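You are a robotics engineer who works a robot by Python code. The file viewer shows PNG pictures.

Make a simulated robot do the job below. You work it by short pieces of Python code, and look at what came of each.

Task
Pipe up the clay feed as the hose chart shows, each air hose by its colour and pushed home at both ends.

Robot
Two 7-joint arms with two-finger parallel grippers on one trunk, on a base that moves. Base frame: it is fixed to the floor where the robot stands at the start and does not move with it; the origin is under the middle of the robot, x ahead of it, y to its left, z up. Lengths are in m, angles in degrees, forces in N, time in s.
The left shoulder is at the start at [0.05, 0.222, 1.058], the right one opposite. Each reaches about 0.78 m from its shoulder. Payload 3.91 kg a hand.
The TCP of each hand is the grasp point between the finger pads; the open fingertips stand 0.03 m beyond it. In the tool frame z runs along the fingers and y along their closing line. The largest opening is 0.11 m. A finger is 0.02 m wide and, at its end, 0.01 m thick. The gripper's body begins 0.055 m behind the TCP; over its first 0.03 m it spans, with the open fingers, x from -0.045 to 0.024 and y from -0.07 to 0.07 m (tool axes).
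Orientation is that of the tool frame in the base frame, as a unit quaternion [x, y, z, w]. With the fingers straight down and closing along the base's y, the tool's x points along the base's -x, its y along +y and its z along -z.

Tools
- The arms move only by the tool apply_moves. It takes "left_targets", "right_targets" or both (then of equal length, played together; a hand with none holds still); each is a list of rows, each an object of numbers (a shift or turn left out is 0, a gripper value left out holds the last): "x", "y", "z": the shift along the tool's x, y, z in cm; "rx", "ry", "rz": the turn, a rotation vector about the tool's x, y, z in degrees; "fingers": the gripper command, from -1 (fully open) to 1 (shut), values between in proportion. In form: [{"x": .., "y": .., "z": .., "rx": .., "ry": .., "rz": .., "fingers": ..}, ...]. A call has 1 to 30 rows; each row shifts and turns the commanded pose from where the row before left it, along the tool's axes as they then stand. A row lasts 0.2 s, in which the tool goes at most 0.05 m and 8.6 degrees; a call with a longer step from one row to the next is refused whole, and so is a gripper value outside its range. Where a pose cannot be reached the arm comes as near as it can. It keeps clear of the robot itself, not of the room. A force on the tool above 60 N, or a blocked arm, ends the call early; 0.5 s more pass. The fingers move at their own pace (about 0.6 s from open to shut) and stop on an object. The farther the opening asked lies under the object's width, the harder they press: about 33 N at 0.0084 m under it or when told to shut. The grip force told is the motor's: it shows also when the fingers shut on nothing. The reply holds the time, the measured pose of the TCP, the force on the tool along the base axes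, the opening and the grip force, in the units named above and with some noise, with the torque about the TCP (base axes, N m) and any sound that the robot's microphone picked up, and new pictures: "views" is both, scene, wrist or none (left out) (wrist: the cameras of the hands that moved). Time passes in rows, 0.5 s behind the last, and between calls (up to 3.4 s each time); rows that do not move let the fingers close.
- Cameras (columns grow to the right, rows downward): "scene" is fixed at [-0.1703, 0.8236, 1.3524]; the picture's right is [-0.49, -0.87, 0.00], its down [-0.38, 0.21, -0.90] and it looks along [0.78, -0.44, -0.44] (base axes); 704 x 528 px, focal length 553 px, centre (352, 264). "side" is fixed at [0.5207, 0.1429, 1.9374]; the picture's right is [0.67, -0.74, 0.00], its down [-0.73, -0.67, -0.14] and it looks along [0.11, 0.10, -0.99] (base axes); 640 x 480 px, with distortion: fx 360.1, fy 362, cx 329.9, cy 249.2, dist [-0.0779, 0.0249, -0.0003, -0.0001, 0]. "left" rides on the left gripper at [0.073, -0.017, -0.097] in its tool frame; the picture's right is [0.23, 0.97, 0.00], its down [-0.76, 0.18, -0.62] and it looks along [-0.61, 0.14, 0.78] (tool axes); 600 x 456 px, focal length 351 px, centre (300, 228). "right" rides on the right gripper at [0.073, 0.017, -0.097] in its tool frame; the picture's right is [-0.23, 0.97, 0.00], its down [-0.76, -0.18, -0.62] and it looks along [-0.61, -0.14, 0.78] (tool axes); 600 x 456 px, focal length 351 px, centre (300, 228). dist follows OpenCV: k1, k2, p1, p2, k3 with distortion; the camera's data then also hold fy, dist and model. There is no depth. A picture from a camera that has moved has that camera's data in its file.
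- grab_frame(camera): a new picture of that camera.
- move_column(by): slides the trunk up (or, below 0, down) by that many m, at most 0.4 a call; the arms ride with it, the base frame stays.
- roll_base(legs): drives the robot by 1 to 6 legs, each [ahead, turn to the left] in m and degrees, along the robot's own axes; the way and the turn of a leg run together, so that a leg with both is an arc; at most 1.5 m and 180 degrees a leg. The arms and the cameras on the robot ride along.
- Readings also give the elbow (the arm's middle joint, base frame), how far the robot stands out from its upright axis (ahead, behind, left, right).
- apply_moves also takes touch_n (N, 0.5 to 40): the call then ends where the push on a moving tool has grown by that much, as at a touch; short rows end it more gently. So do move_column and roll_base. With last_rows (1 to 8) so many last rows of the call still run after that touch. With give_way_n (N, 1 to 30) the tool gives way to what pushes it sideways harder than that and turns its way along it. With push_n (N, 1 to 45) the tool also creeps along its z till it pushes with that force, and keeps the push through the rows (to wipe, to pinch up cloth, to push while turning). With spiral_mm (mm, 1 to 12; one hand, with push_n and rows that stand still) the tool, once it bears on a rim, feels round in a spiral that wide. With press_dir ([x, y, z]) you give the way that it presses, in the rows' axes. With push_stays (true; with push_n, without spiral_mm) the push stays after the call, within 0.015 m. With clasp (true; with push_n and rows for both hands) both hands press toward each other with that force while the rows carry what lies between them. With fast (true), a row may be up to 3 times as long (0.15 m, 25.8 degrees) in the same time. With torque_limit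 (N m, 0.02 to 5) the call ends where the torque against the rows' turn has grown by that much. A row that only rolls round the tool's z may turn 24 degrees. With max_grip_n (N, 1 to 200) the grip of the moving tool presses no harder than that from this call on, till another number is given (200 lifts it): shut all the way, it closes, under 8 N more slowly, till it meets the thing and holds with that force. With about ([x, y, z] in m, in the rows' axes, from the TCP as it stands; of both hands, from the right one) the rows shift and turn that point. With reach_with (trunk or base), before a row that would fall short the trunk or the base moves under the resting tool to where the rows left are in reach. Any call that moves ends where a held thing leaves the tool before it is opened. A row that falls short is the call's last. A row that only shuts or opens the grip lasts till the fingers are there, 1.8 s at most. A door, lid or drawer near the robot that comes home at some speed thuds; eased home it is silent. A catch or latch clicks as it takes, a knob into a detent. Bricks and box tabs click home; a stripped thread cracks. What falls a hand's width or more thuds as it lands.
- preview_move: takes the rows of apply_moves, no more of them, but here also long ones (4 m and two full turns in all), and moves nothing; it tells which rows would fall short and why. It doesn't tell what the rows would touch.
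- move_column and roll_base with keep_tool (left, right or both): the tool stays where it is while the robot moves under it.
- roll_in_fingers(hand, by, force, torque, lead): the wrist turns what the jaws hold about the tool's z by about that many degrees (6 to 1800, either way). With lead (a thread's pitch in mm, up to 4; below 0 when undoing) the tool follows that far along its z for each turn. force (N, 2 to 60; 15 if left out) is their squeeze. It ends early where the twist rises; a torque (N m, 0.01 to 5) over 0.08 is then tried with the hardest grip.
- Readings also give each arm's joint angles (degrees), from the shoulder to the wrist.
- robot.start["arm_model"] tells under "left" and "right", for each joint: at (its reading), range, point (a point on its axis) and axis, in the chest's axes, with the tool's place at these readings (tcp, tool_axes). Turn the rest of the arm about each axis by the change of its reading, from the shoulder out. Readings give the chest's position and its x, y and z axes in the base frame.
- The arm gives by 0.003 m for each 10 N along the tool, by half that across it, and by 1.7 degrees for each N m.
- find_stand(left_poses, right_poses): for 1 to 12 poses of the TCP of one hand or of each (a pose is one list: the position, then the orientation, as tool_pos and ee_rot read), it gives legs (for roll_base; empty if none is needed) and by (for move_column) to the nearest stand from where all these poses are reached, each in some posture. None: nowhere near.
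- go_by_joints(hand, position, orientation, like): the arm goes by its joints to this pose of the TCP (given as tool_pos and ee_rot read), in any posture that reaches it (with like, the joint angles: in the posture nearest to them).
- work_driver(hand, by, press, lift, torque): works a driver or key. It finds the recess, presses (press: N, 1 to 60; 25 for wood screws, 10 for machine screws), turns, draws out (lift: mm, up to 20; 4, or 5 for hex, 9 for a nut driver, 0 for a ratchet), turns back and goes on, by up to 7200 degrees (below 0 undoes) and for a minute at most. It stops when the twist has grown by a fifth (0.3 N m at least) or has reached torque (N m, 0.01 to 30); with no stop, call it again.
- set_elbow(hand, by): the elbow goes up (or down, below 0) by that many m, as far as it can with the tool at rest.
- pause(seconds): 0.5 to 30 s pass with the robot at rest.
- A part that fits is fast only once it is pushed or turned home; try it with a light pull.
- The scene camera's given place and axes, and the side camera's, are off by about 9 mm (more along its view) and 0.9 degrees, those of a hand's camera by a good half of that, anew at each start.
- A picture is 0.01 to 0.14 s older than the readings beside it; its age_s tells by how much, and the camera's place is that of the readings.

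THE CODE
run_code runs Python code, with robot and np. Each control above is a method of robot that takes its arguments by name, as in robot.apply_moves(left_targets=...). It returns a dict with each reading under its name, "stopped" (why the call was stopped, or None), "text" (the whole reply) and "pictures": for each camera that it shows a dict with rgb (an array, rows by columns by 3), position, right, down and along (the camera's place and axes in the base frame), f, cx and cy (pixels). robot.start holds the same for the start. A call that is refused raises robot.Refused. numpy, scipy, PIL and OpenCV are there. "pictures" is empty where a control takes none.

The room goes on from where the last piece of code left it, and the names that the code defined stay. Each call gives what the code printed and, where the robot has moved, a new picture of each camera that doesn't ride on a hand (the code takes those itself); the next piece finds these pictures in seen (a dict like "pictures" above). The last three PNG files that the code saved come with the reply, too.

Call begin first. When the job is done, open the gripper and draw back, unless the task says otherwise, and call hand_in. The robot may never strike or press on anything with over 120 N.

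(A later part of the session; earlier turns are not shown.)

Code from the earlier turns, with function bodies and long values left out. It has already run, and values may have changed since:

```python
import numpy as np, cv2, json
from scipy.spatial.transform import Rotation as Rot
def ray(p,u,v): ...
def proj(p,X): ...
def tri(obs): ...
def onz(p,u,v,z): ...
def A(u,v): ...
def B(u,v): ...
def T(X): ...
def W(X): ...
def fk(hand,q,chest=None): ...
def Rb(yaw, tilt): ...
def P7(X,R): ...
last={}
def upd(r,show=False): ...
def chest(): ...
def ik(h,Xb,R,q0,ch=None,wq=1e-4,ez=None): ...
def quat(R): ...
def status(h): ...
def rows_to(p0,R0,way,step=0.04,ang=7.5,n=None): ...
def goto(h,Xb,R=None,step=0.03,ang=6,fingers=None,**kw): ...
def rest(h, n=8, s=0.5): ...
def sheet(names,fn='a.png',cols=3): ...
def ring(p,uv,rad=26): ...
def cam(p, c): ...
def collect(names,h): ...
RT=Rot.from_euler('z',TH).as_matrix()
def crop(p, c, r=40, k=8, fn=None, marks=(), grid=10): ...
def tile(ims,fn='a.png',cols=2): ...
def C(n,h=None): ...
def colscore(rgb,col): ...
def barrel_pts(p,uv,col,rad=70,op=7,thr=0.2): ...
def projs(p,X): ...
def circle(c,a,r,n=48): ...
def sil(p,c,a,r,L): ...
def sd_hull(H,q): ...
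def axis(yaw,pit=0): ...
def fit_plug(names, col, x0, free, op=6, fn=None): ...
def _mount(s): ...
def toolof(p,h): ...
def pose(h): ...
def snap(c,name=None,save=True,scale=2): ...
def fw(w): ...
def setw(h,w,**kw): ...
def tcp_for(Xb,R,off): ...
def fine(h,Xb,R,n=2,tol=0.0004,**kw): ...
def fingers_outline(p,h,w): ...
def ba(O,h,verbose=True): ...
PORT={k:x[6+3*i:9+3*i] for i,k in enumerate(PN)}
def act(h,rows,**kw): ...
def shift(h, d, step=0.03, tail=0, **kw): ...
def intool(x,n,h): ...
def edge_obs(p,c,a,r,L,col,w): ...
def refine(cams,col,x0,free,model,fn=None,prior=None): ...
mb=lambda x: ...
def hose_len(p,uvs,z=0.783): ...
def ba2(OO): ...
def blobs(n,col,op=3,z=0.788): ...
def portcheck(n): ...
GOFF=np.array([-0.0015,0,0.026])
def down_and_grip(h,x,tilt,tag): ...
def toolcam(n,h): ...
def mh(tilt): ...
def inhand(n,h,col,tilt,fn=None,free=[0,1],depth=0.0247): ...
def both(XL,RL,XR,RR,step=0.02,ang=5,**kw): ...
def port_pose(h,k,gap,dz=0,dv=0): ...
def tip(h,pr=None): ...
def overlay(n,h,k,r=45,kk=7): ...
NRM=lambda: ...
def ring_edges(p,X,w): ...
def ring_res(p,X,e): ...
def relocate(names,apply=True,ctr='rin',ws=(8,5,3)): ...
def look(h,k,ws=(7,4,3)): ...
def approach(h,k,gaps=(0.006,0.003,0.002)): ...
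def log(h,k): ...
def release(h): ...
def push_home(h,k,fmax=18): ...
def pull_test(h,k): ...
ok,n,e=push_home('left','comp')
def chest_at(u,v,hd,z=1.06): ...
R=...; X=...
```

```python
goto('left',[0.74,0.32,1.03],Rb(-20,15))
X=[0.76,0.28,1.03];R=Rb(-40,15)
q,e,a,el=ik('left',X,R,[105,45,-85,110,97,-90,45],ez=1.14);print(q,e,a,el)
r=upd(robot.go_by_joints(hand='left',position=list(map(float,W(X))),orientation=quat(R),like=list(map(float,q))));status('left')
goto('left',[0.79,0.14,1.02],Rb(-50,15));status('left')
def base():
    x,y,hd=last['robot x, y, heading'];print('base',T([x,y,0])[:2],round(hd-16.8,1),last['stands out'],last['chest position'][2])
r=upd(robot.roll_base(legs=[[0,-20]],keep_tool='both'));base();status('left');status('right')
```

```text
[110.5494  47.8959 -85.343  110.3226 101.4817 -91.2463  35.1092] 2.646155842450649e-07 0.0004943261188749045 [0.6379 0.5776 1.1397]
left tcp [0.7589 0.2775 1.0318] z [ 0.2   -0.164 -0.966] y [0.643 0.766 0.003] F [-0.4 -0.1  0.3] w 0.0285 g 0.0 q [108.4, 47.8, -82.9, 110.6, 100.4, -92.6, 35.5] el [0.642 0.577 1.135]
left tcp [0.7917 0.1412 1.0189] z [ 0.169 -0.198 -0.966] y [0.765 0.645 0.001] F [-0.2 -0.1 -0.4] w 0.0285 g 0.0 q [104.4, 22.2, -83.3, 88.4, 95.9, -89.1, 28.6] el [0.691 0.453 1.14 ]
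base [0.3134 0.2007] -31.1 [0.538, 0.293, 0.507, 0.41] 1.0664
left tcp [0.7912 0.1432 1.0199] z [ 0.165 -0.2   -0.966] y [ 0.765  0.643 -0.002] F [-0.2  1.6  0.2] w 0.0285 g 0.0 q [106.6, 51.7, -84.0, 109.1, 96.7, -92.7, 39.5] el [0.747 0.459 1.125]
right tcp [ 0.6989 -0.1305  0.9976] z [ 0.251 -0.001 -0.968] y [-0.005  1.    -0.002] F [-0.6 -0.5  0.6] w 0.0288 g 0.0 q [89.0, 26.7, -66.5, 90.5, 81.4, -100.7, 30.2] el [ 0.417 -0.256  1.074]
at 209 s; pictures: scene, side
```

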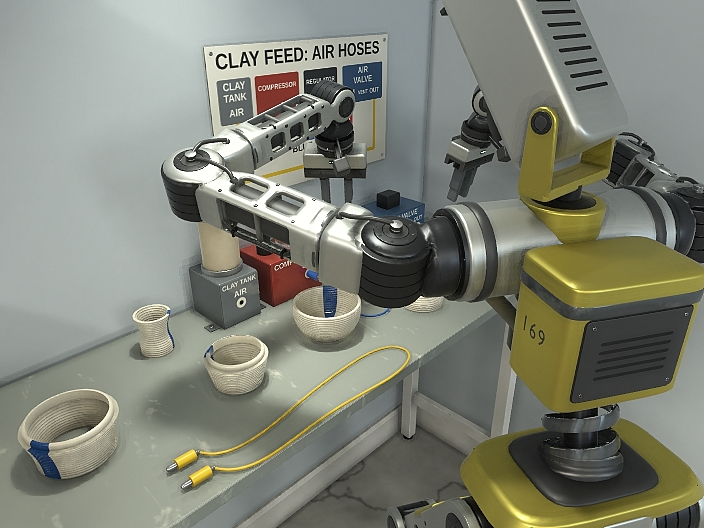

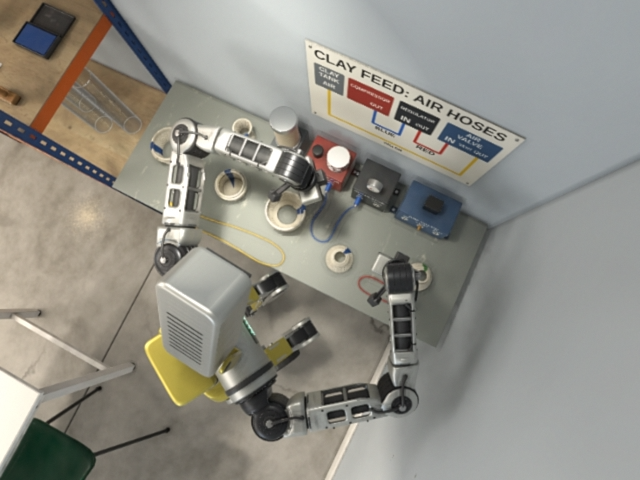

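```python
r=upd(robot.roll_base(legs=[[0,-18],[-0.035,0]],keep_tool='both'));base();status('left');status('right')
goto('right',[0.55,-0.11,0.98],Rb(-20,15));status('right')
goto('right',[0.41,-0.12,0.96],Rb(-40,10));status('right')
goto('left',[0.68,-0.05,1.02],Rb(-80,15));status('left')
goto('left',[0.62,-0.17,0.93],Rb(-90,15));status('left')
snap('left','l21');bl=blobs('l21','red',op=4)
```

```text
base [0.2877 0.227 ] -48.8 [0.588, 0.293, 0.567, 0.293] 1.0666
left tcp [0.7912 0.1429 1.02  ] z [ 0.166 -0.201 -0.965] y [ 0.766  0.643 -0.002] F [-0.1  1.  -0.3] w 0.0285 g 0.0 q [106.2, 73.9, -80.5, 116.6, 95.4, -99.0, 41.9] el [0.765 0.45  1.099]
right tcp [ 0.6979 -0.131   0.9977] z [ 0.245  0.002 -0.969] y [-0.004  1.     0.001] F [ 0.6  0.2 -0.1] w 0.0288 g 0.0 q [93.4, -3.7, -68.5, 54.6, 78.2, -95.0, 8.0] el [ 0.378 -0.15   1.09 ]
right tcp [ 0.5508 -0.1081  0.9829] z [ 0.249 -0.091 -0.964] y [0.343 0.939 0.   ] F [-0.1 -0.5  0.2] w 0.0288 g 0.0 q [88.1, 21.8, -68.8, 105.5, 81.1, -101.1, 52.1] el [ 0.271 -0.234  1.062]
right tcp [ 0.4112 -0.1225  0.9582] z [ 0.127 -0.108 -0.986] y [ 0.639  0.769 -0.001] F [-0.5 -0.  -0.4] w 0.0288 g 0.0 q [92.7, 46.0, -73.9, 129.8, 93.6, -100.2, 74.7] el [ 0.149 -0.253  1.081]
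left tcp [ 0.6778 -0.0502  1.0191] z [ 0.044 -0.248 -0.968] y [0.985 0.175 0.   ] F [0.3 0.3 0.1] w 0.0285 g 0.1 q [103.0, 35.8, -81.0, 99.3, 95.2, -92.3, 33.5] el [0.768 0.263 1.126]
left tcp [ 0.6226 -0.1691  0.9309] z [-0.    -0.259 -0.966] y [ 1.     0.003 -0.001] F [0.9 0.2 0.1] w 0.0285 g 0.0 q [94.4, 13.6, -86.7, 78.4, 87.3, -81.4, 23.9] el [0.72  0.151 1.089]
[ 0.5982 -0.2525  0.788 ] 87.0 [0.0039 0.0072] 258.0 133.0
[ 0.6369 -0.2537  0.788 ] 95.0 [0.004  0.0084] 305.0 144.0
at 220 s; pictures: scene, side, l21.png
```

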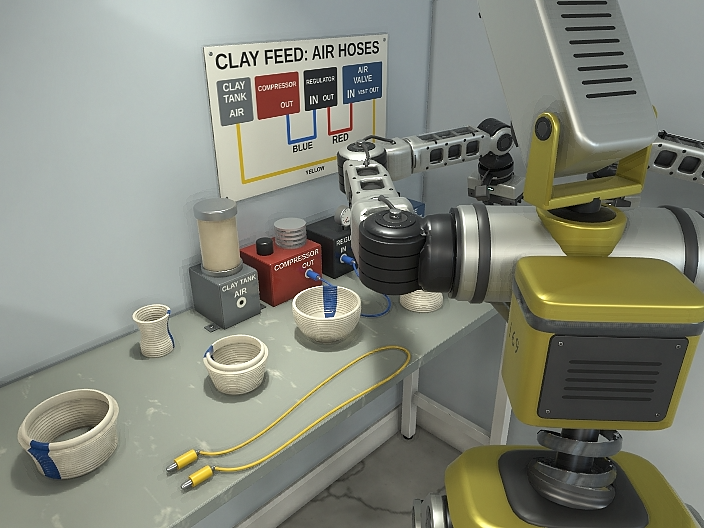

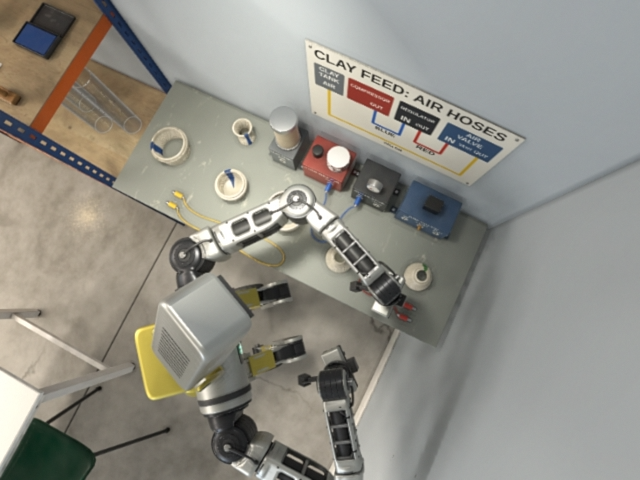

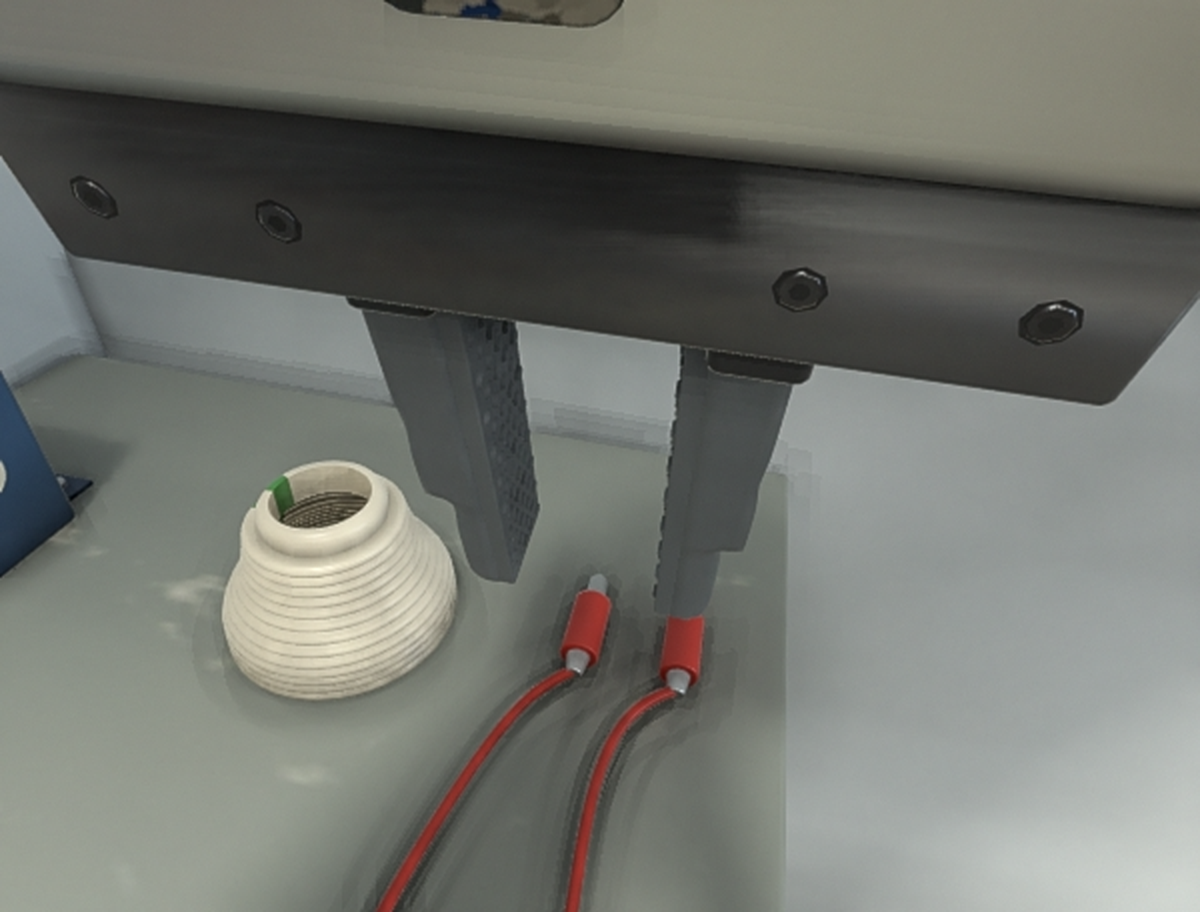

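```python
def hover(h,x,col,tilt,tag,hs=(0.05,0.02)):
    x=np.array(x,float);names=[]
    for i,z in enumerate(hs):
        R=Rb(x[3],tilt);G=tcp_for([x[0],x[1],0.7878],R,GOFF)
        r=goto(h,G+[0,0,z],R,step=0.015 if i==0 else 0.008,**({'touch_n':5} if i else {}))
        n=tag+'_%d'%i;snap(h,n,save=(i==len(hs)-1));names.append(n)
        y=refine([C(n)],col,x,[0,1,3],mb,'b.png');x=y
    status(h);return x
R2=hover('left',[0.5982,-0.252,0.7878,-87,0,0.0074,0.0265],'red',15,'l22')
```

```text
plug [  0.5987  -0.2525   0.7878 -88.7106   0.       0.0074   0.0265] med 0.08 [96]
plug [  0.5985  -0.251    0.7878 -88.7846   0.       0.0074   0.0265] med 0.1 [103]
left tcp [ 0.5993 -0.2442  0.8318] z [ 0.    -0.262 -0.965] y [ 1.     0.03  -0.008] F [-0.1 -0.2  0. ] w 0.0285 g 0.0 q [84.2, -4.2, -90.7, 51.3, 81.7, -71.4, 16.7] el [0.652 0.091 1.034]
at 224 s; pictures: scene, side, l22_1.png, b.png
```

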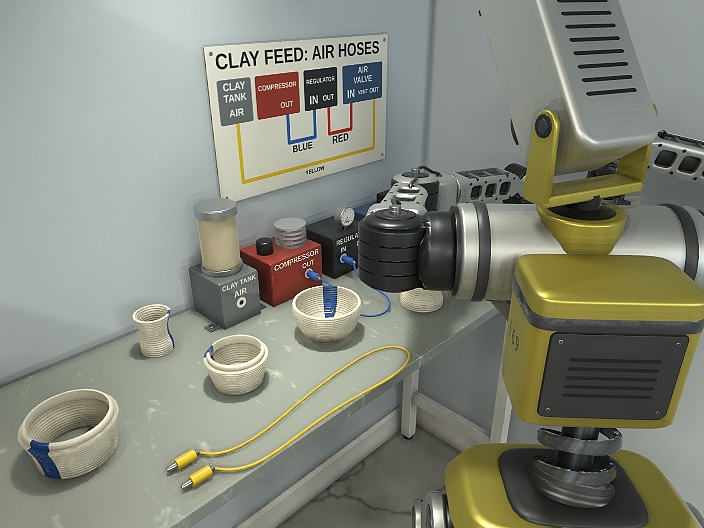

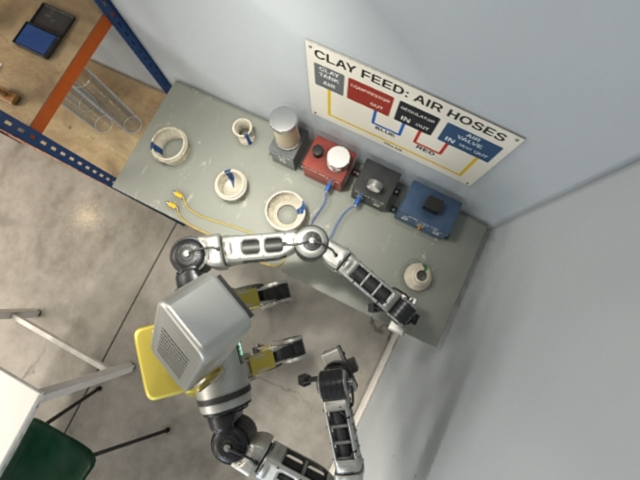

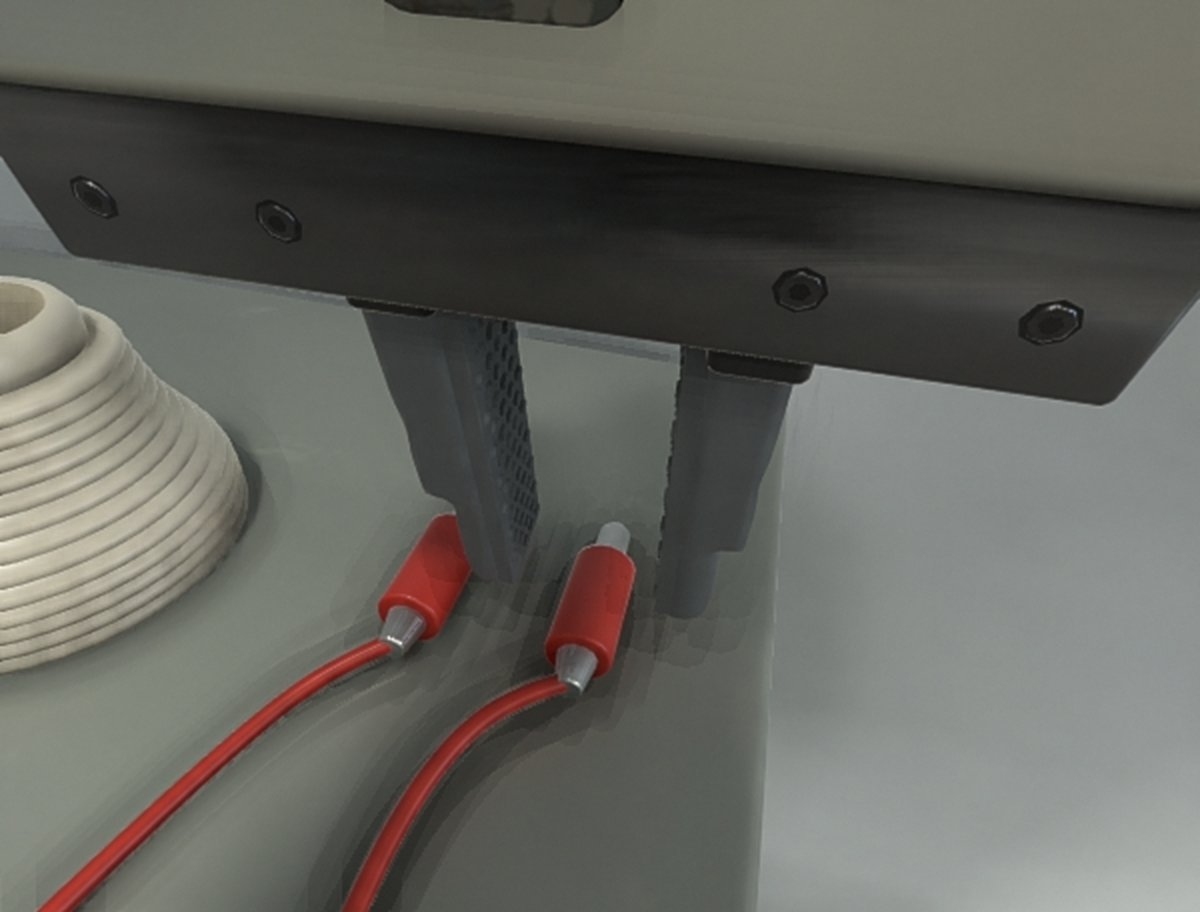

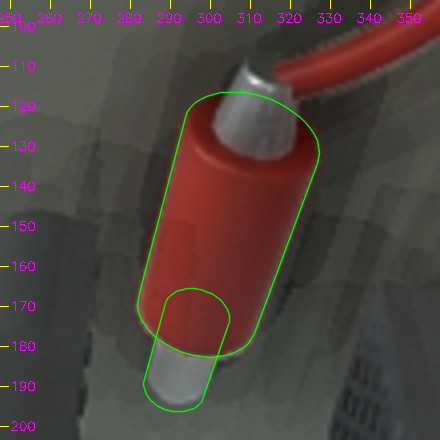

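```python
GOFF=np.array([-0.0018,0,0.026])
down_and_grip('left',R2,15,'l23')
inhand('l23b','left','red',15,'b.png')
goto('left',[0.625,-0.215,0.90],Rb(-90,15),step=0.008);status('left')
snap('left','l24');bl=blobs('l24','red',op=4)
```

```text
left tcp [ 0.5988 -0.2423  0.8183] z [ 0.005 -0.256 -0.967] y [ 1.     0.021 -0.   ] F [ 0.2 -0.4  0.4] w 0.0285 g 0.0 q [82.8, -4.4, -91.3, 51.0, 80.8, -70.6, 16.3] el [0.65  0.091 1.029]
STOPPED: stopped in row 8 (left hand): the force on the tool changed by as much as was asked; the commanded pose now lies on the row's line, as far along as the tool got
>> ["stopped in row 8 (left hand): the force on the tool changed by as much as was asked; the commanded pose now lies on the row's line, as far along as the tool got"]
left tcp [ 0.5985 -0.2422  0.8126] z [ 0.004 -0.257 -0.966] y [ 1.     0.019 -0.001] F [ 0.4  0.4 -0.2] w 0.0285 g 0.5 q [82.2, -4.7, -91.4, 50.5, 80.4, -70.1, 16.2] el [0.65  0.09  1.029]
left tcp [ 0.5984 -0.2432  0.8131] z [ 0.004 -0.257 -0.966] y [ 1.     0.02  -0.001] F [ 0.2 -0.9  0.2] w 0.0136 g 33.3 q [82.2, -4.8, -91.3, 50.1, 80.5, -70.2, 15.9] el [0.65  0.09  1.029]
plug [ 0.0069 -0.0001  0.0247  0.      0.      0.0074  0.0265] med 0.17 [79]
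left (array([-0.0002, -0.0001,  0.0256]), array([-0.9659,  0.    ,  0.2588]))
left tcp [ 0.6225 -0.2147  0.8996] z [ 0.004 -0.262 -0.965] y [ 1.    -0.007  0.007] F [1.  0.1 0.1] w 0.0136 g 33.0 q [89.7, 4.6, -85.9, 63.1, 83.1, -79.0, 16.9] el [0.69  0.116 1.066]
[ 0.636  -0.2518  0.788 ] 94.0 [0.0041 0.008 ] 318.0 119.0
at 232 s; pictures: scene, side, b.png, l24.png
```

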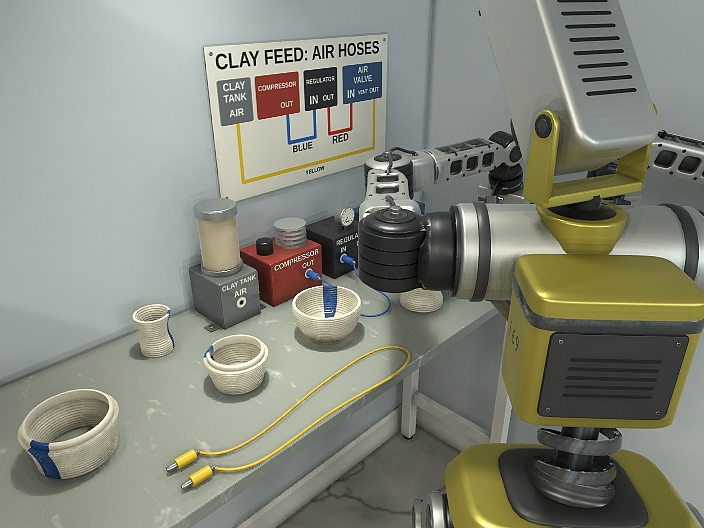

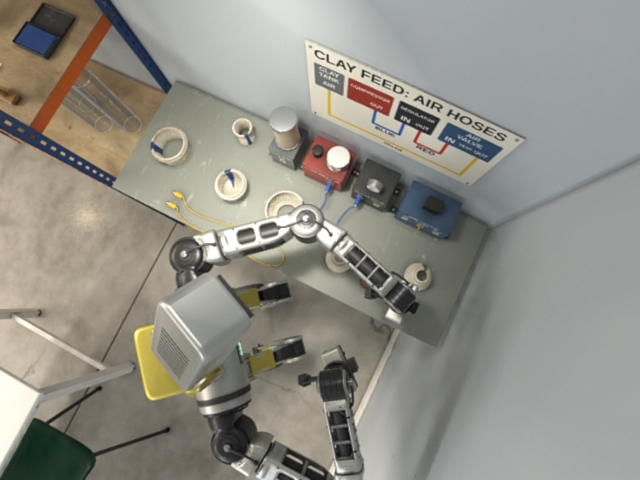

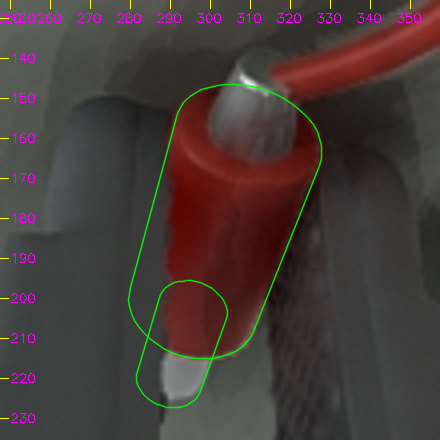

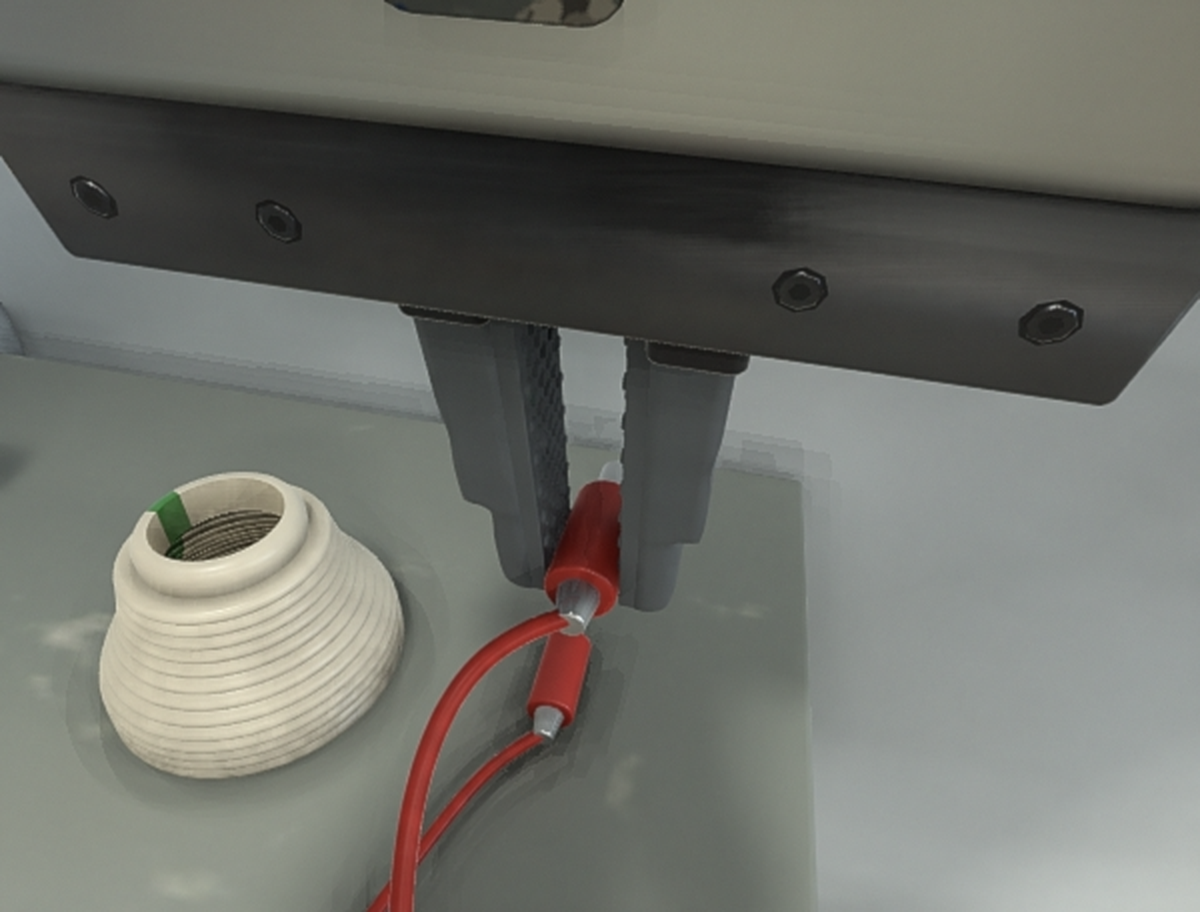

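```python
goto('left',[0.645,-0.14,0.99],Rb(-90,15),step=0.008);snap('left','l25',save=False);bl=blobs('l25','red',op=3)
goto('left',[0.68,-0.02,1.02],Rb(-75,15),step=0.008);status('left')
snap('left','l26');bl=blobs('l26','red',op=2)
```

```text
[ 0.6622 -0.2541  0.788 ] 88.0 [0.0039 0.0085] 303.0 125.0
left tcp [ 0.682  -0.0173  1.0205] z [ 0.072 -0.246 -0.967] y [0.965 0.263 0.004] F [0.2 0.1 0.1] w 0.0136 g 33.2 q [103.3, 40.8, -78.4, 105.9, 95.7, -95.3, 40.2] el [0.778 0.285 1.117]
[ 0.6873 -0.0406  0.788 ] 91.0 [0.0008 0.0022] 306.0 12.0
[ 0.6899 -0.1968  0.788 ] 89.0 [0.004  0.0084] 244.0 144.0
at 239 s; pictures: scene, side, l26.png
```

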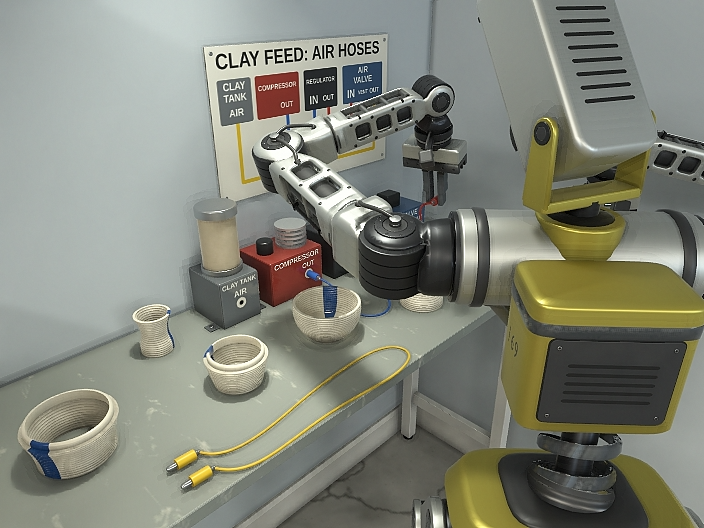

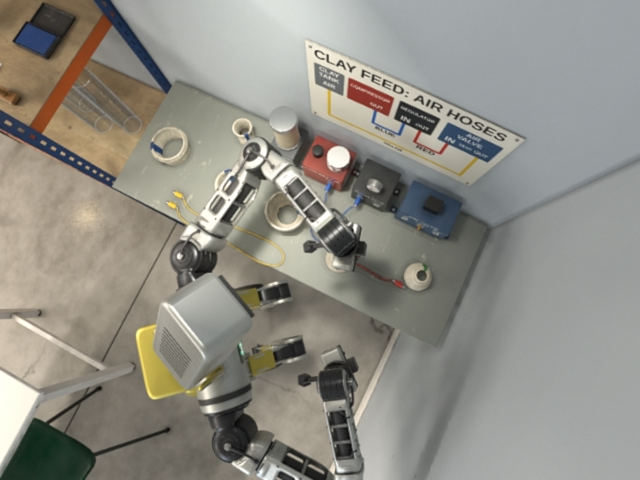

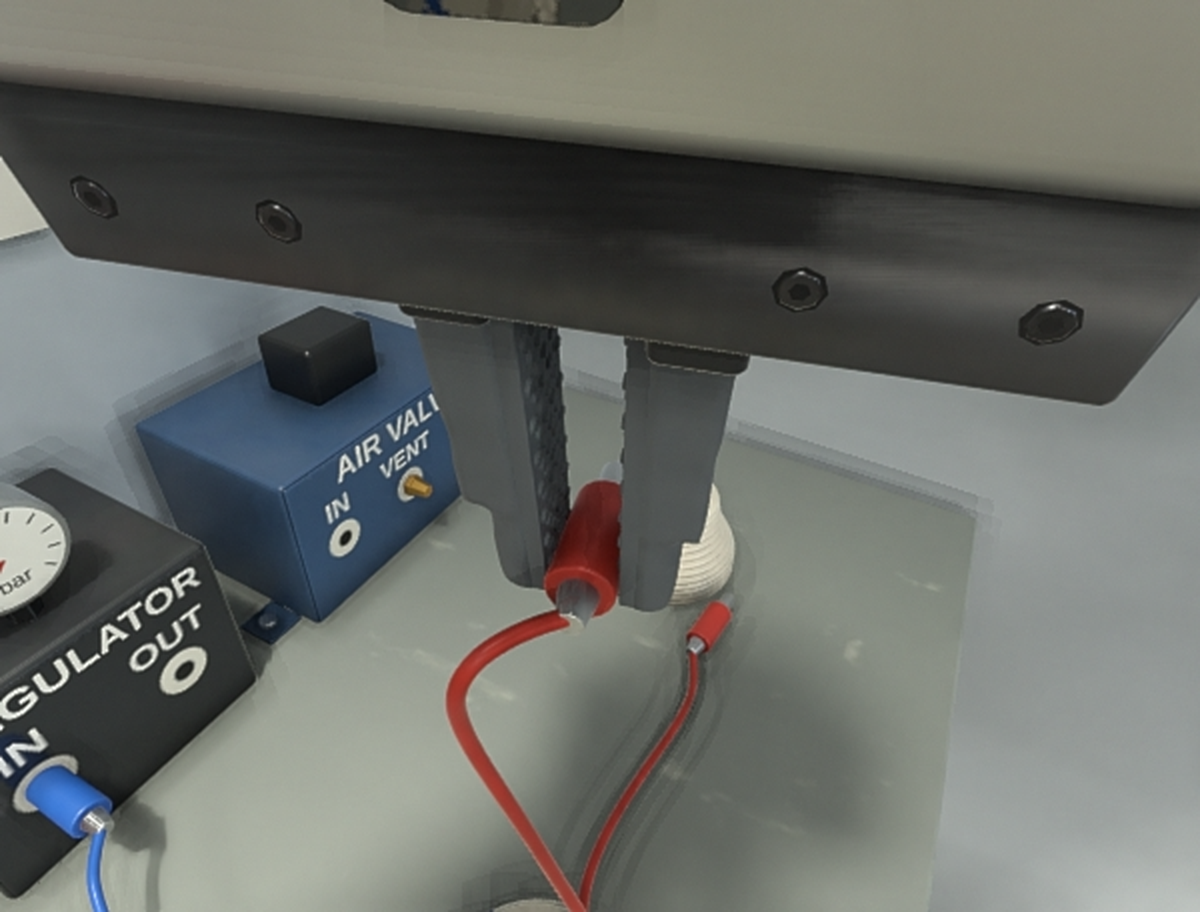

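```python
goto('right',[0.52,-0.12,0.95],Rb(5,28));status('right');snap('right','r22')
goto('left',[0.65,0.01,1.055],Rb(-75,15),step=0.006);upd(robot.pause(seconds=1));status('left')
snap('right','r23');bl=blobs('r23','red',op=2)
snap('left','l27',save=False);bl=blobs('l27','red',op=2)
```

```text
right tcp [ 0.5216 -0.1206  0.9498] z [ 0.472  0.04  -0.881] y [-0.085  0.996 -0.001] F [-0.3 -0.1  0.1] w 0.0288 g 0.1 q [84.6, 39.9, -72.5, 119.7, 81.2, -78.8, 25.7] el [ 0.18  -0.252  1.042]
left tcp [0.6495 0.0097 1.0559] z [ 0.067 -0.253 -0.965] y [ 0.965  0.262 -0.001] F [0.  0.  0.6] w 0.0136 g 32.9 q [107.0, 41.7, -74.6, 111.8, 101.4, -98.9, 46.7] el [0.775 0.291 1.137]
[ 0.6625 -0.1644  0.788 ] 91.0 [0.0063 0.008 ] 246.0 130.0
[ 0.6641 -0.1157  0.788 ] 17.0 [0.0005 0.0019] 298.0 123.0
[ 0.6744 -0.0998  0.788 ] 50.0 [0.0014 0.0046] 318.0 127.0
[0.8204 0.1033 0.788 ] 33.0 [0.0006 0.0045] 482.0 178.0
[ 0.662 -0.167  0.788] 90.0 [0.0038 0.0083] 254.0 123.0
at 245 s; pictures: scene, side, r22.png, r23.png
```

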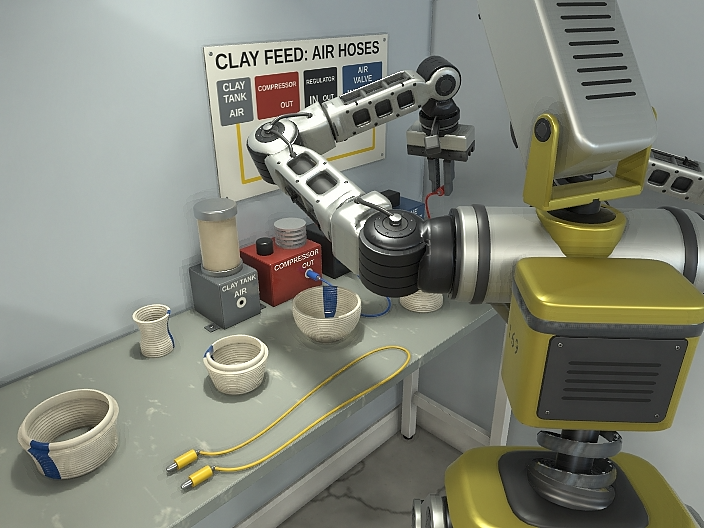

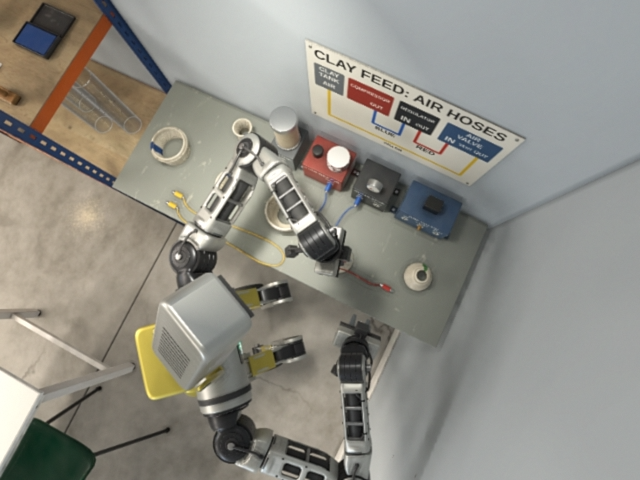

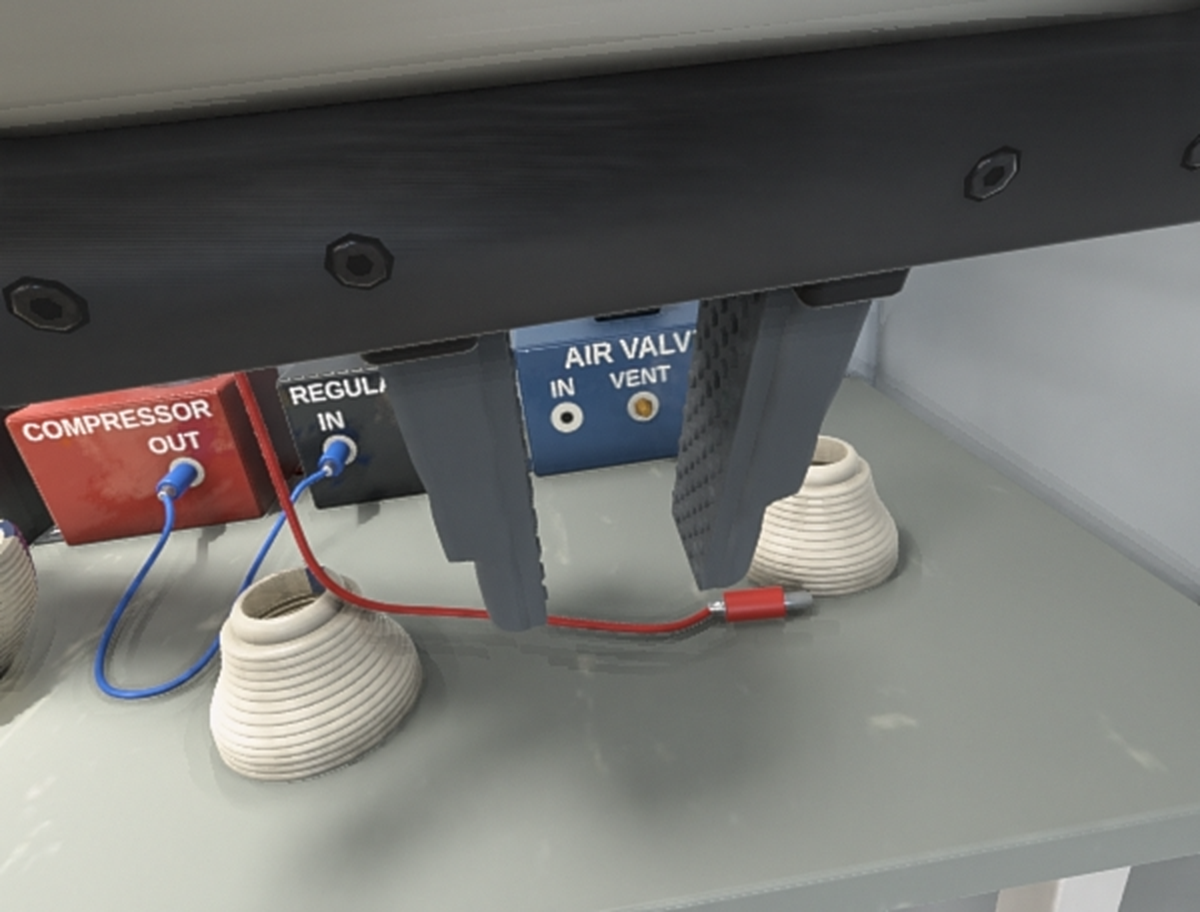

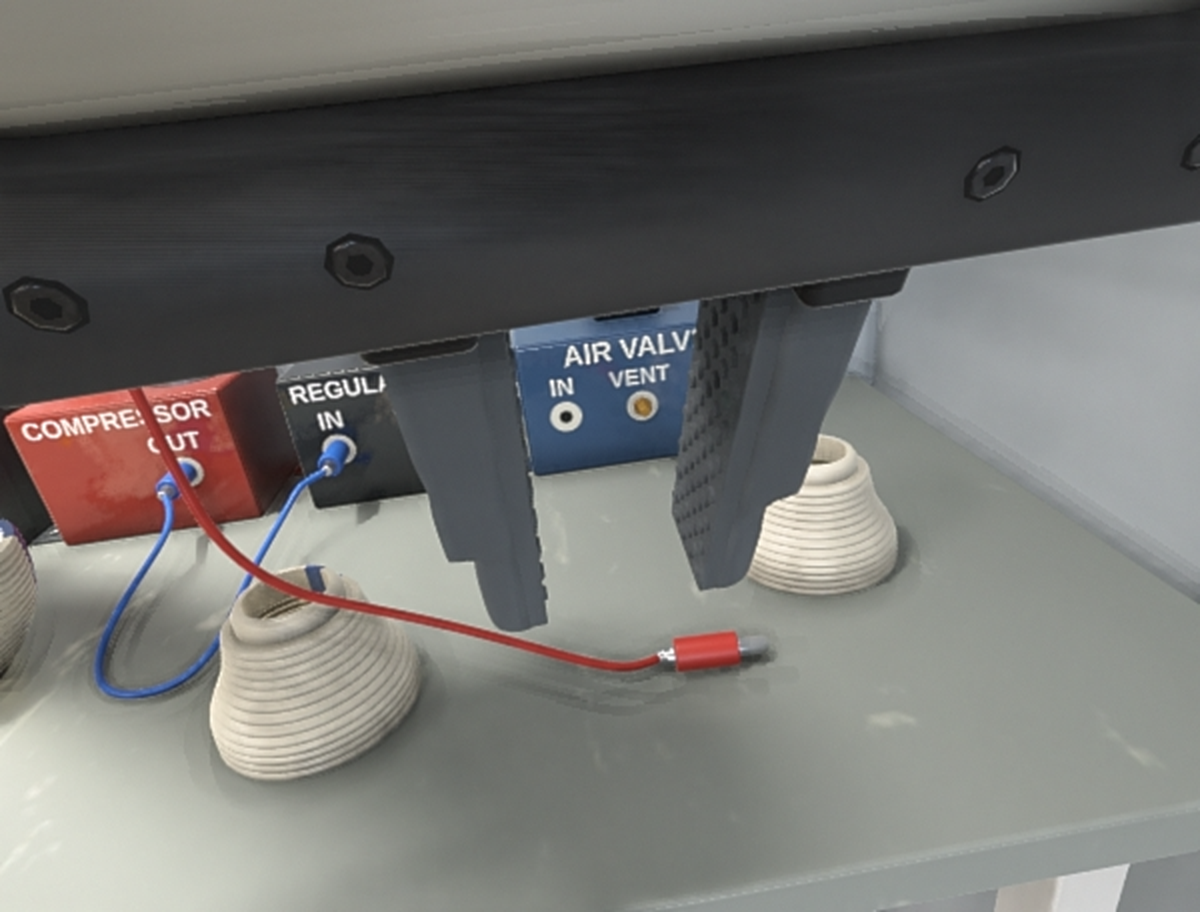

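```python
goto('right',[0.56,-0.17,0.90],Rb(-90,15));status('right')
goto('right',[0.65,-0.175,0.87],Rb(-90,15),step=0.015);status('right')
R1=hover('right',[0.662,-0.166,0.7878,-90,0,0.0074,0.0265],'red',15,'r24',hs=(0.04,0.018))
```

```text
right tcp [ 0.5592 -0.1693  0.9   ] z [-0.004 -0.259 -0.966] y [ 1.    -0.    -0.004] F [ 0.5  0.6 -0.4] w 0.0288 g 0.0 q [86.8, 18.1, -82.5, 91.9, 73.3, -102.9, 112.4] el [ 0.289 -0.225  1.049]
right tcp [ 0.6498 -0.1721  0.8707] z [-0.004 -0.259 -0.966] y [ 1.     0.003 -0.005] F [ 0.2 -0.6  0. ] w 0.0288 g 0.0 q [85.4, 0.6, -84.5, 62.4, 68.7, -96.1, 101.4] el [ 0.366 -0.168  1.044]
plug [  0.6605  -0.1665   0.7878 -93.4949   0.       0.0074   0.0265] med 0.25 [78]
plug [  0.6628  -0.1686   0.7878 -93.3213   0.       0.0074   0.0265] med 0.08 [79]
right tcp [ 0.6645 -0.159   0.8323] z [-0.014 -0.264 -0.964] y [ 0.998 -0.061  0.003] F [ 0.4  0.3 -1.2] w 0.0288 g 0.2 q [81.6, -4.2, -86.1, 56.6, 65.6, -93.2, 105.1] el [ 0.378 -0.149  1.024]
at 252 s; pictures: scene, side, r24_1.png, b.png
```

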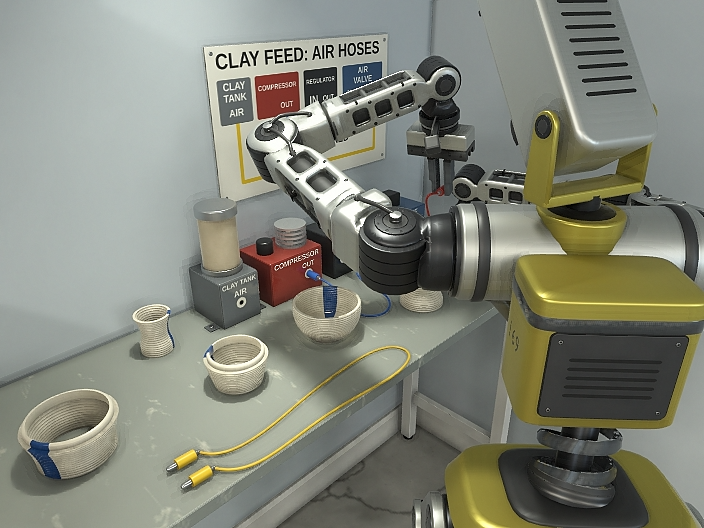

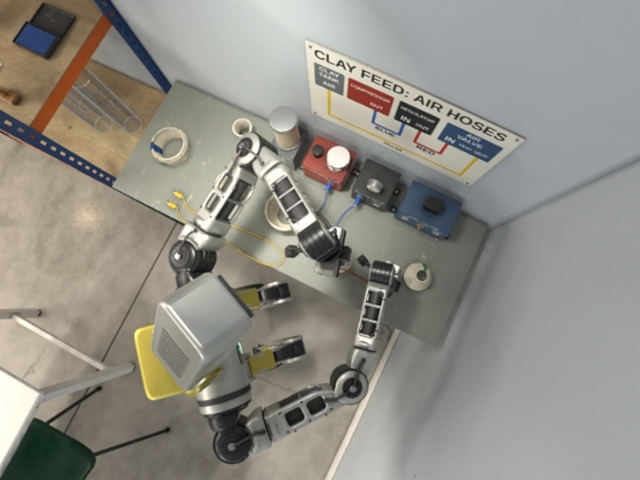

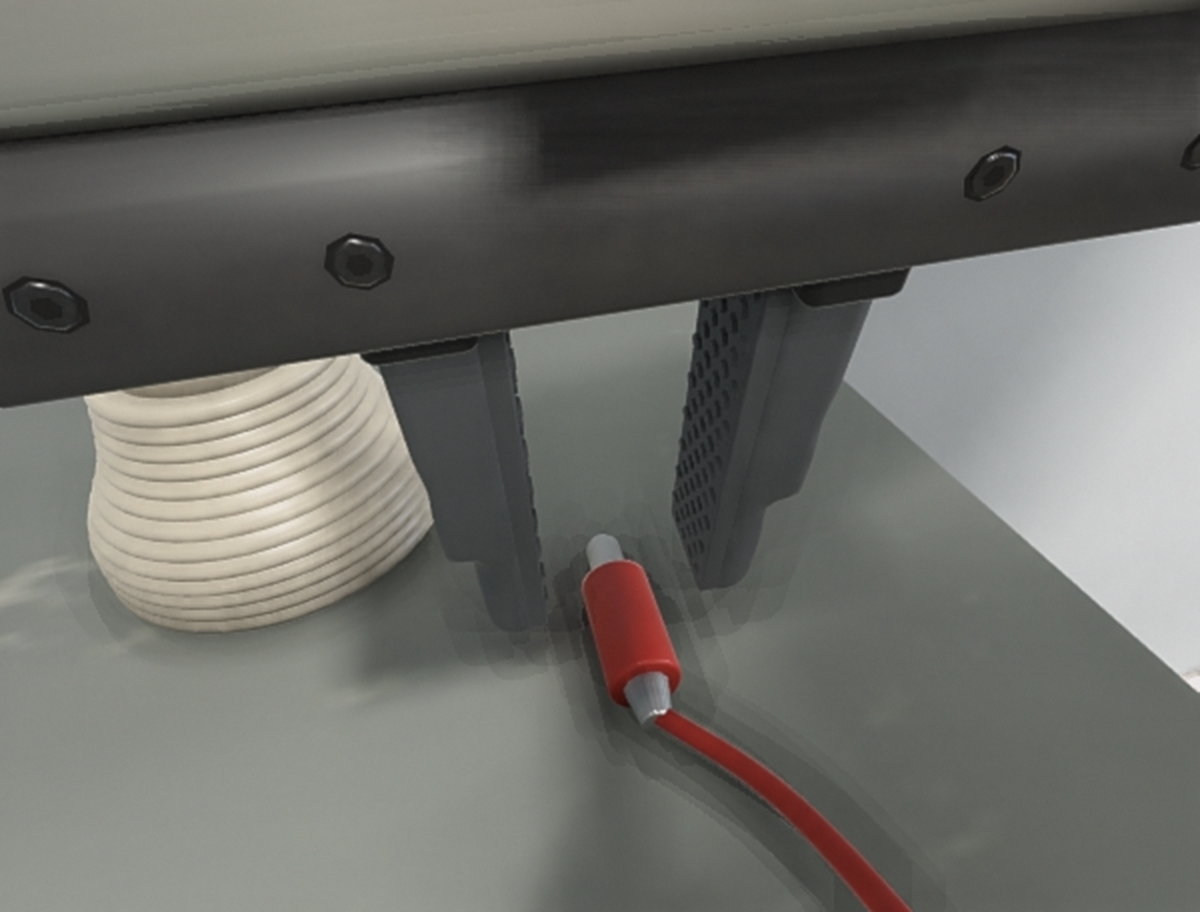

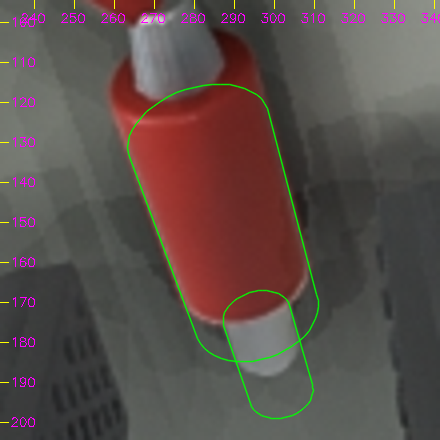

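```python
import io,contextlib
def iou(p,c,a,col):
    q,H=sil(p,c,a,0.0074,0.0265);m=np.zeros((456,600),np.uint8);cv2.fillConvexPoly(m,np.round(q[H.vertices]*8).astype(np.int32),1,shift=3)
    s=colscore(p['rgb'],col)>0.2;d=cv2.dilate(m,np.ones((13,13),np.uint8))>0
    return (s&(m>0)).sum()/((s&d)|(m>0)).sum()
def robust(n,col,x,fn='b.png',free=[0,1,3]):
    p=C(n);best=None;x=np.array(x,float);t=np.radians(x[3])
    for da in np.arange(-0.012,0.0121,0.002):
        for dl in np.arange(-0.008,0.0081,0.002):
            y=x.copy();y[:2]+=da*np.array([np.cos(t),np.sin(t)])+dl*np.array([-np.sin(t),np.cos(t)]);s=iou(p,*mb(y),col)
            if best is None or s>best[0]:best=(s,y)
    y=refine([p],col,best[1],free,mb,fn);print('iou',round(iou(p,*mb(y),col),2));return y
def hover(h,x,col,tilt,tag,hs=(0.05,0.02)):
    x=np.array(x,float)
    for i,z in enumerate(hs):
        R=Rb(x[3],tilt);G=tcp_for([x[0],x[1],0.7878],R,GOFF)
        r=goto(h,G+[0,0,z],R,step=0.015 if i==0 else 0.008,**({'touch_n':5} if i else {}))
        n=tag+'_%d'%i;snap(h,n,save=(i==len(hs)-1));x=robust(n,col,x)
    status(h);return x
robust('r24_0','red',R1,'a.png');R1=robust('r24_1','red',R1);robust('r24_1','red',R1,None,free=[0,1,2,3])
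snap('left','l28',save=False);robust('l28','red',R1,'c.png')
```

```text
plug [  0.6608  -0.1609   0.7878 -93.4163   0.       0.0074   0.0265] med 0.21 [109]
iou 0.84
plug [  0.6632  -0.1622   0.7878 -93.4069   0.       0.0074   0.0265] med 0.08 [113]
iou 0.83
plug [  0.6634  -0.1617   0.7884 -93.4232   0.       0.0074   0.0265] med 0.11 [113]
iou 0.82
plug [  0.6621  -0.1644   0.7878 -92.9836   0.       0.0074   0.0265] med 0.1 [37]
iou 0.72
at 252 s; pictures: a.png, b.png, c.png
```

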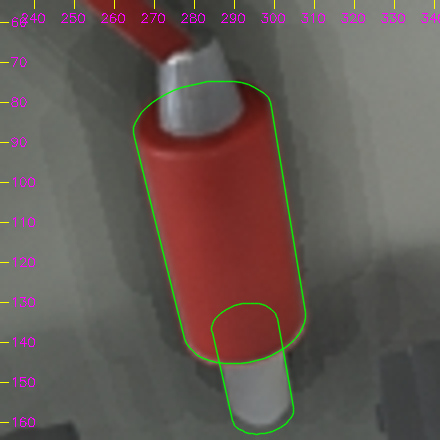

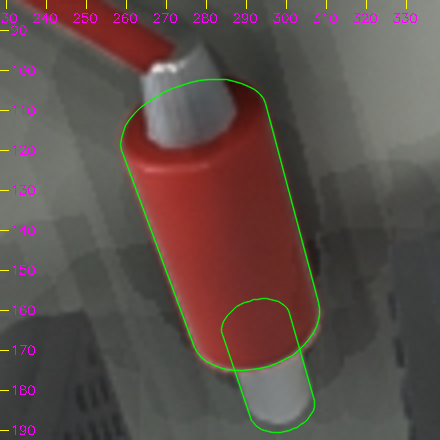

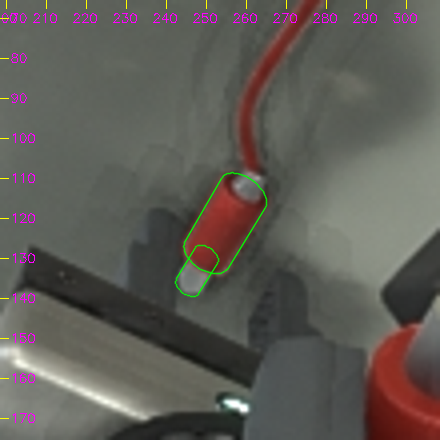

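```python
down_and_grip('right',R1,15,'r25')
inhand('r25b','right','red',15,'b.png')
both([0.66,0.05,1.06],Rb(-65,15),[0.67,-0.17,0.90],Rb(-80,15),step=0.01)
both([0.71,0.08,1.05],Rb(-30,15),[0.69,-0.14,0.98],Rb(-25,15),step=0.012);status('left');status('right')
r=upd(robot.roll_base(legs=[[0.055,0],[0,26]],keep_tool='both'));base();status('left');status('right')
snap('right','r26')
```

```text
right tcp [ 0.6621 -0.1551  0.817 ] z [-0.015 -0.26  -0.965] y [ 0.998 -0.061  0.   ] F [-0.4 -0.1  0.3] w 0.0288 g 0.0 q [80.7, -4.4, -88.2, 56.5, 66.4, -91.1, 106.1] el [ 0.379 -0.143  1.017]
STOPPED: stopped in row 8 (right hand): the force on the tool changed by as much as was asked; the commanded pose now lies on the row's line, as far along as the tool got
>> ["stopped in row 8 (right hand): the force on the tool changed by as much as was asked; the commanded pose now lies on the row's line, as far along as the tool got"]
right tcp [ 0.6623 -0.153   0.8119] z [-0.016 -0.259 -0.966] y [ 0.998 -0.06  -0.   ] F [-0.4 -0.4  0.4] w 0.0288 g 0.1 q [80.2, -4.8, -88.3, 55.8, 66.0, -90.7, 105.9] el [ 0.382 -0.146  1.016]
right tcp [ 0.6636 -0.1535  0.8123] z [-0.015 -0.256 -0.967] y [ 0.998 -0.058 -0.   ] F [-0.5 -0.8  0.4] w 0.0137 g 32.9 q [80.2, -4.8, -88.2, 55.9, 66.1, -90.8, 105.9] el [ 0.383 -0.143  1.019]
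plug [0.0093 0.0003 0.0247 0.     0.     0.0074 0.0265] med 0.21 [79]
right (array([-0.0026,  0.0003,  0.0263]), array([-0.9659,  0.    ,  0.2588]))
left tcp [0.7107 0.0796 1.0494] z [ 0.221 -0.127 -0.967] y [0.502 0.865 0.001] F [ 0.4 -0.2 -0.7] w 0.0136 g 33.0 q [113.9, 53.9, -83.1, 117.2, 100.1, -104.7, 82.3] el [0.772 0.358 1.147]
right tcp [ 0.6894 -0.1405  0.9792] z [ 0.237 -0.106 -0.966] y [0.42  0.907 0.004] F [ 0.4 -1.3  0.3] w 0.0138 g 33.7 q [95.5, -0.2, -78.1, 61.1, 80.0, -91.0, 36.9] el [ 0.368 -0.161  1.1  ]
base [0.3265 0.1865] -22.5 [0.491, 0.293, 0.393, 0.472] 1.0636
left tcp [0.7103 0.0806 1.05  ] z [ 0.225 -0.125 -0.966] y [0.495 0.869 0.003] F [0.2 0.6 0. ] w 0.0136 g 32.4 q [111.6, 25.9, -81.0, 106.9, 99.6, -97.9, 75.5] el [0.738 0.379 1.17 ]
right tcp [ 0.6895 -0.1406  0.9793] z [ 0.236 -0.104 -0.966] y [0.419 0.908 0.005] F [ 0.5 -0.1  0. ] w 0.0137 g 33.2 q [92.0, 41.6, -73.4, 106.9, 82.7, -100.5, 65.3] el [ 0.432 -0.294  1.079]
at 269 s; pictures: scene, side, b.png, r26.png
```

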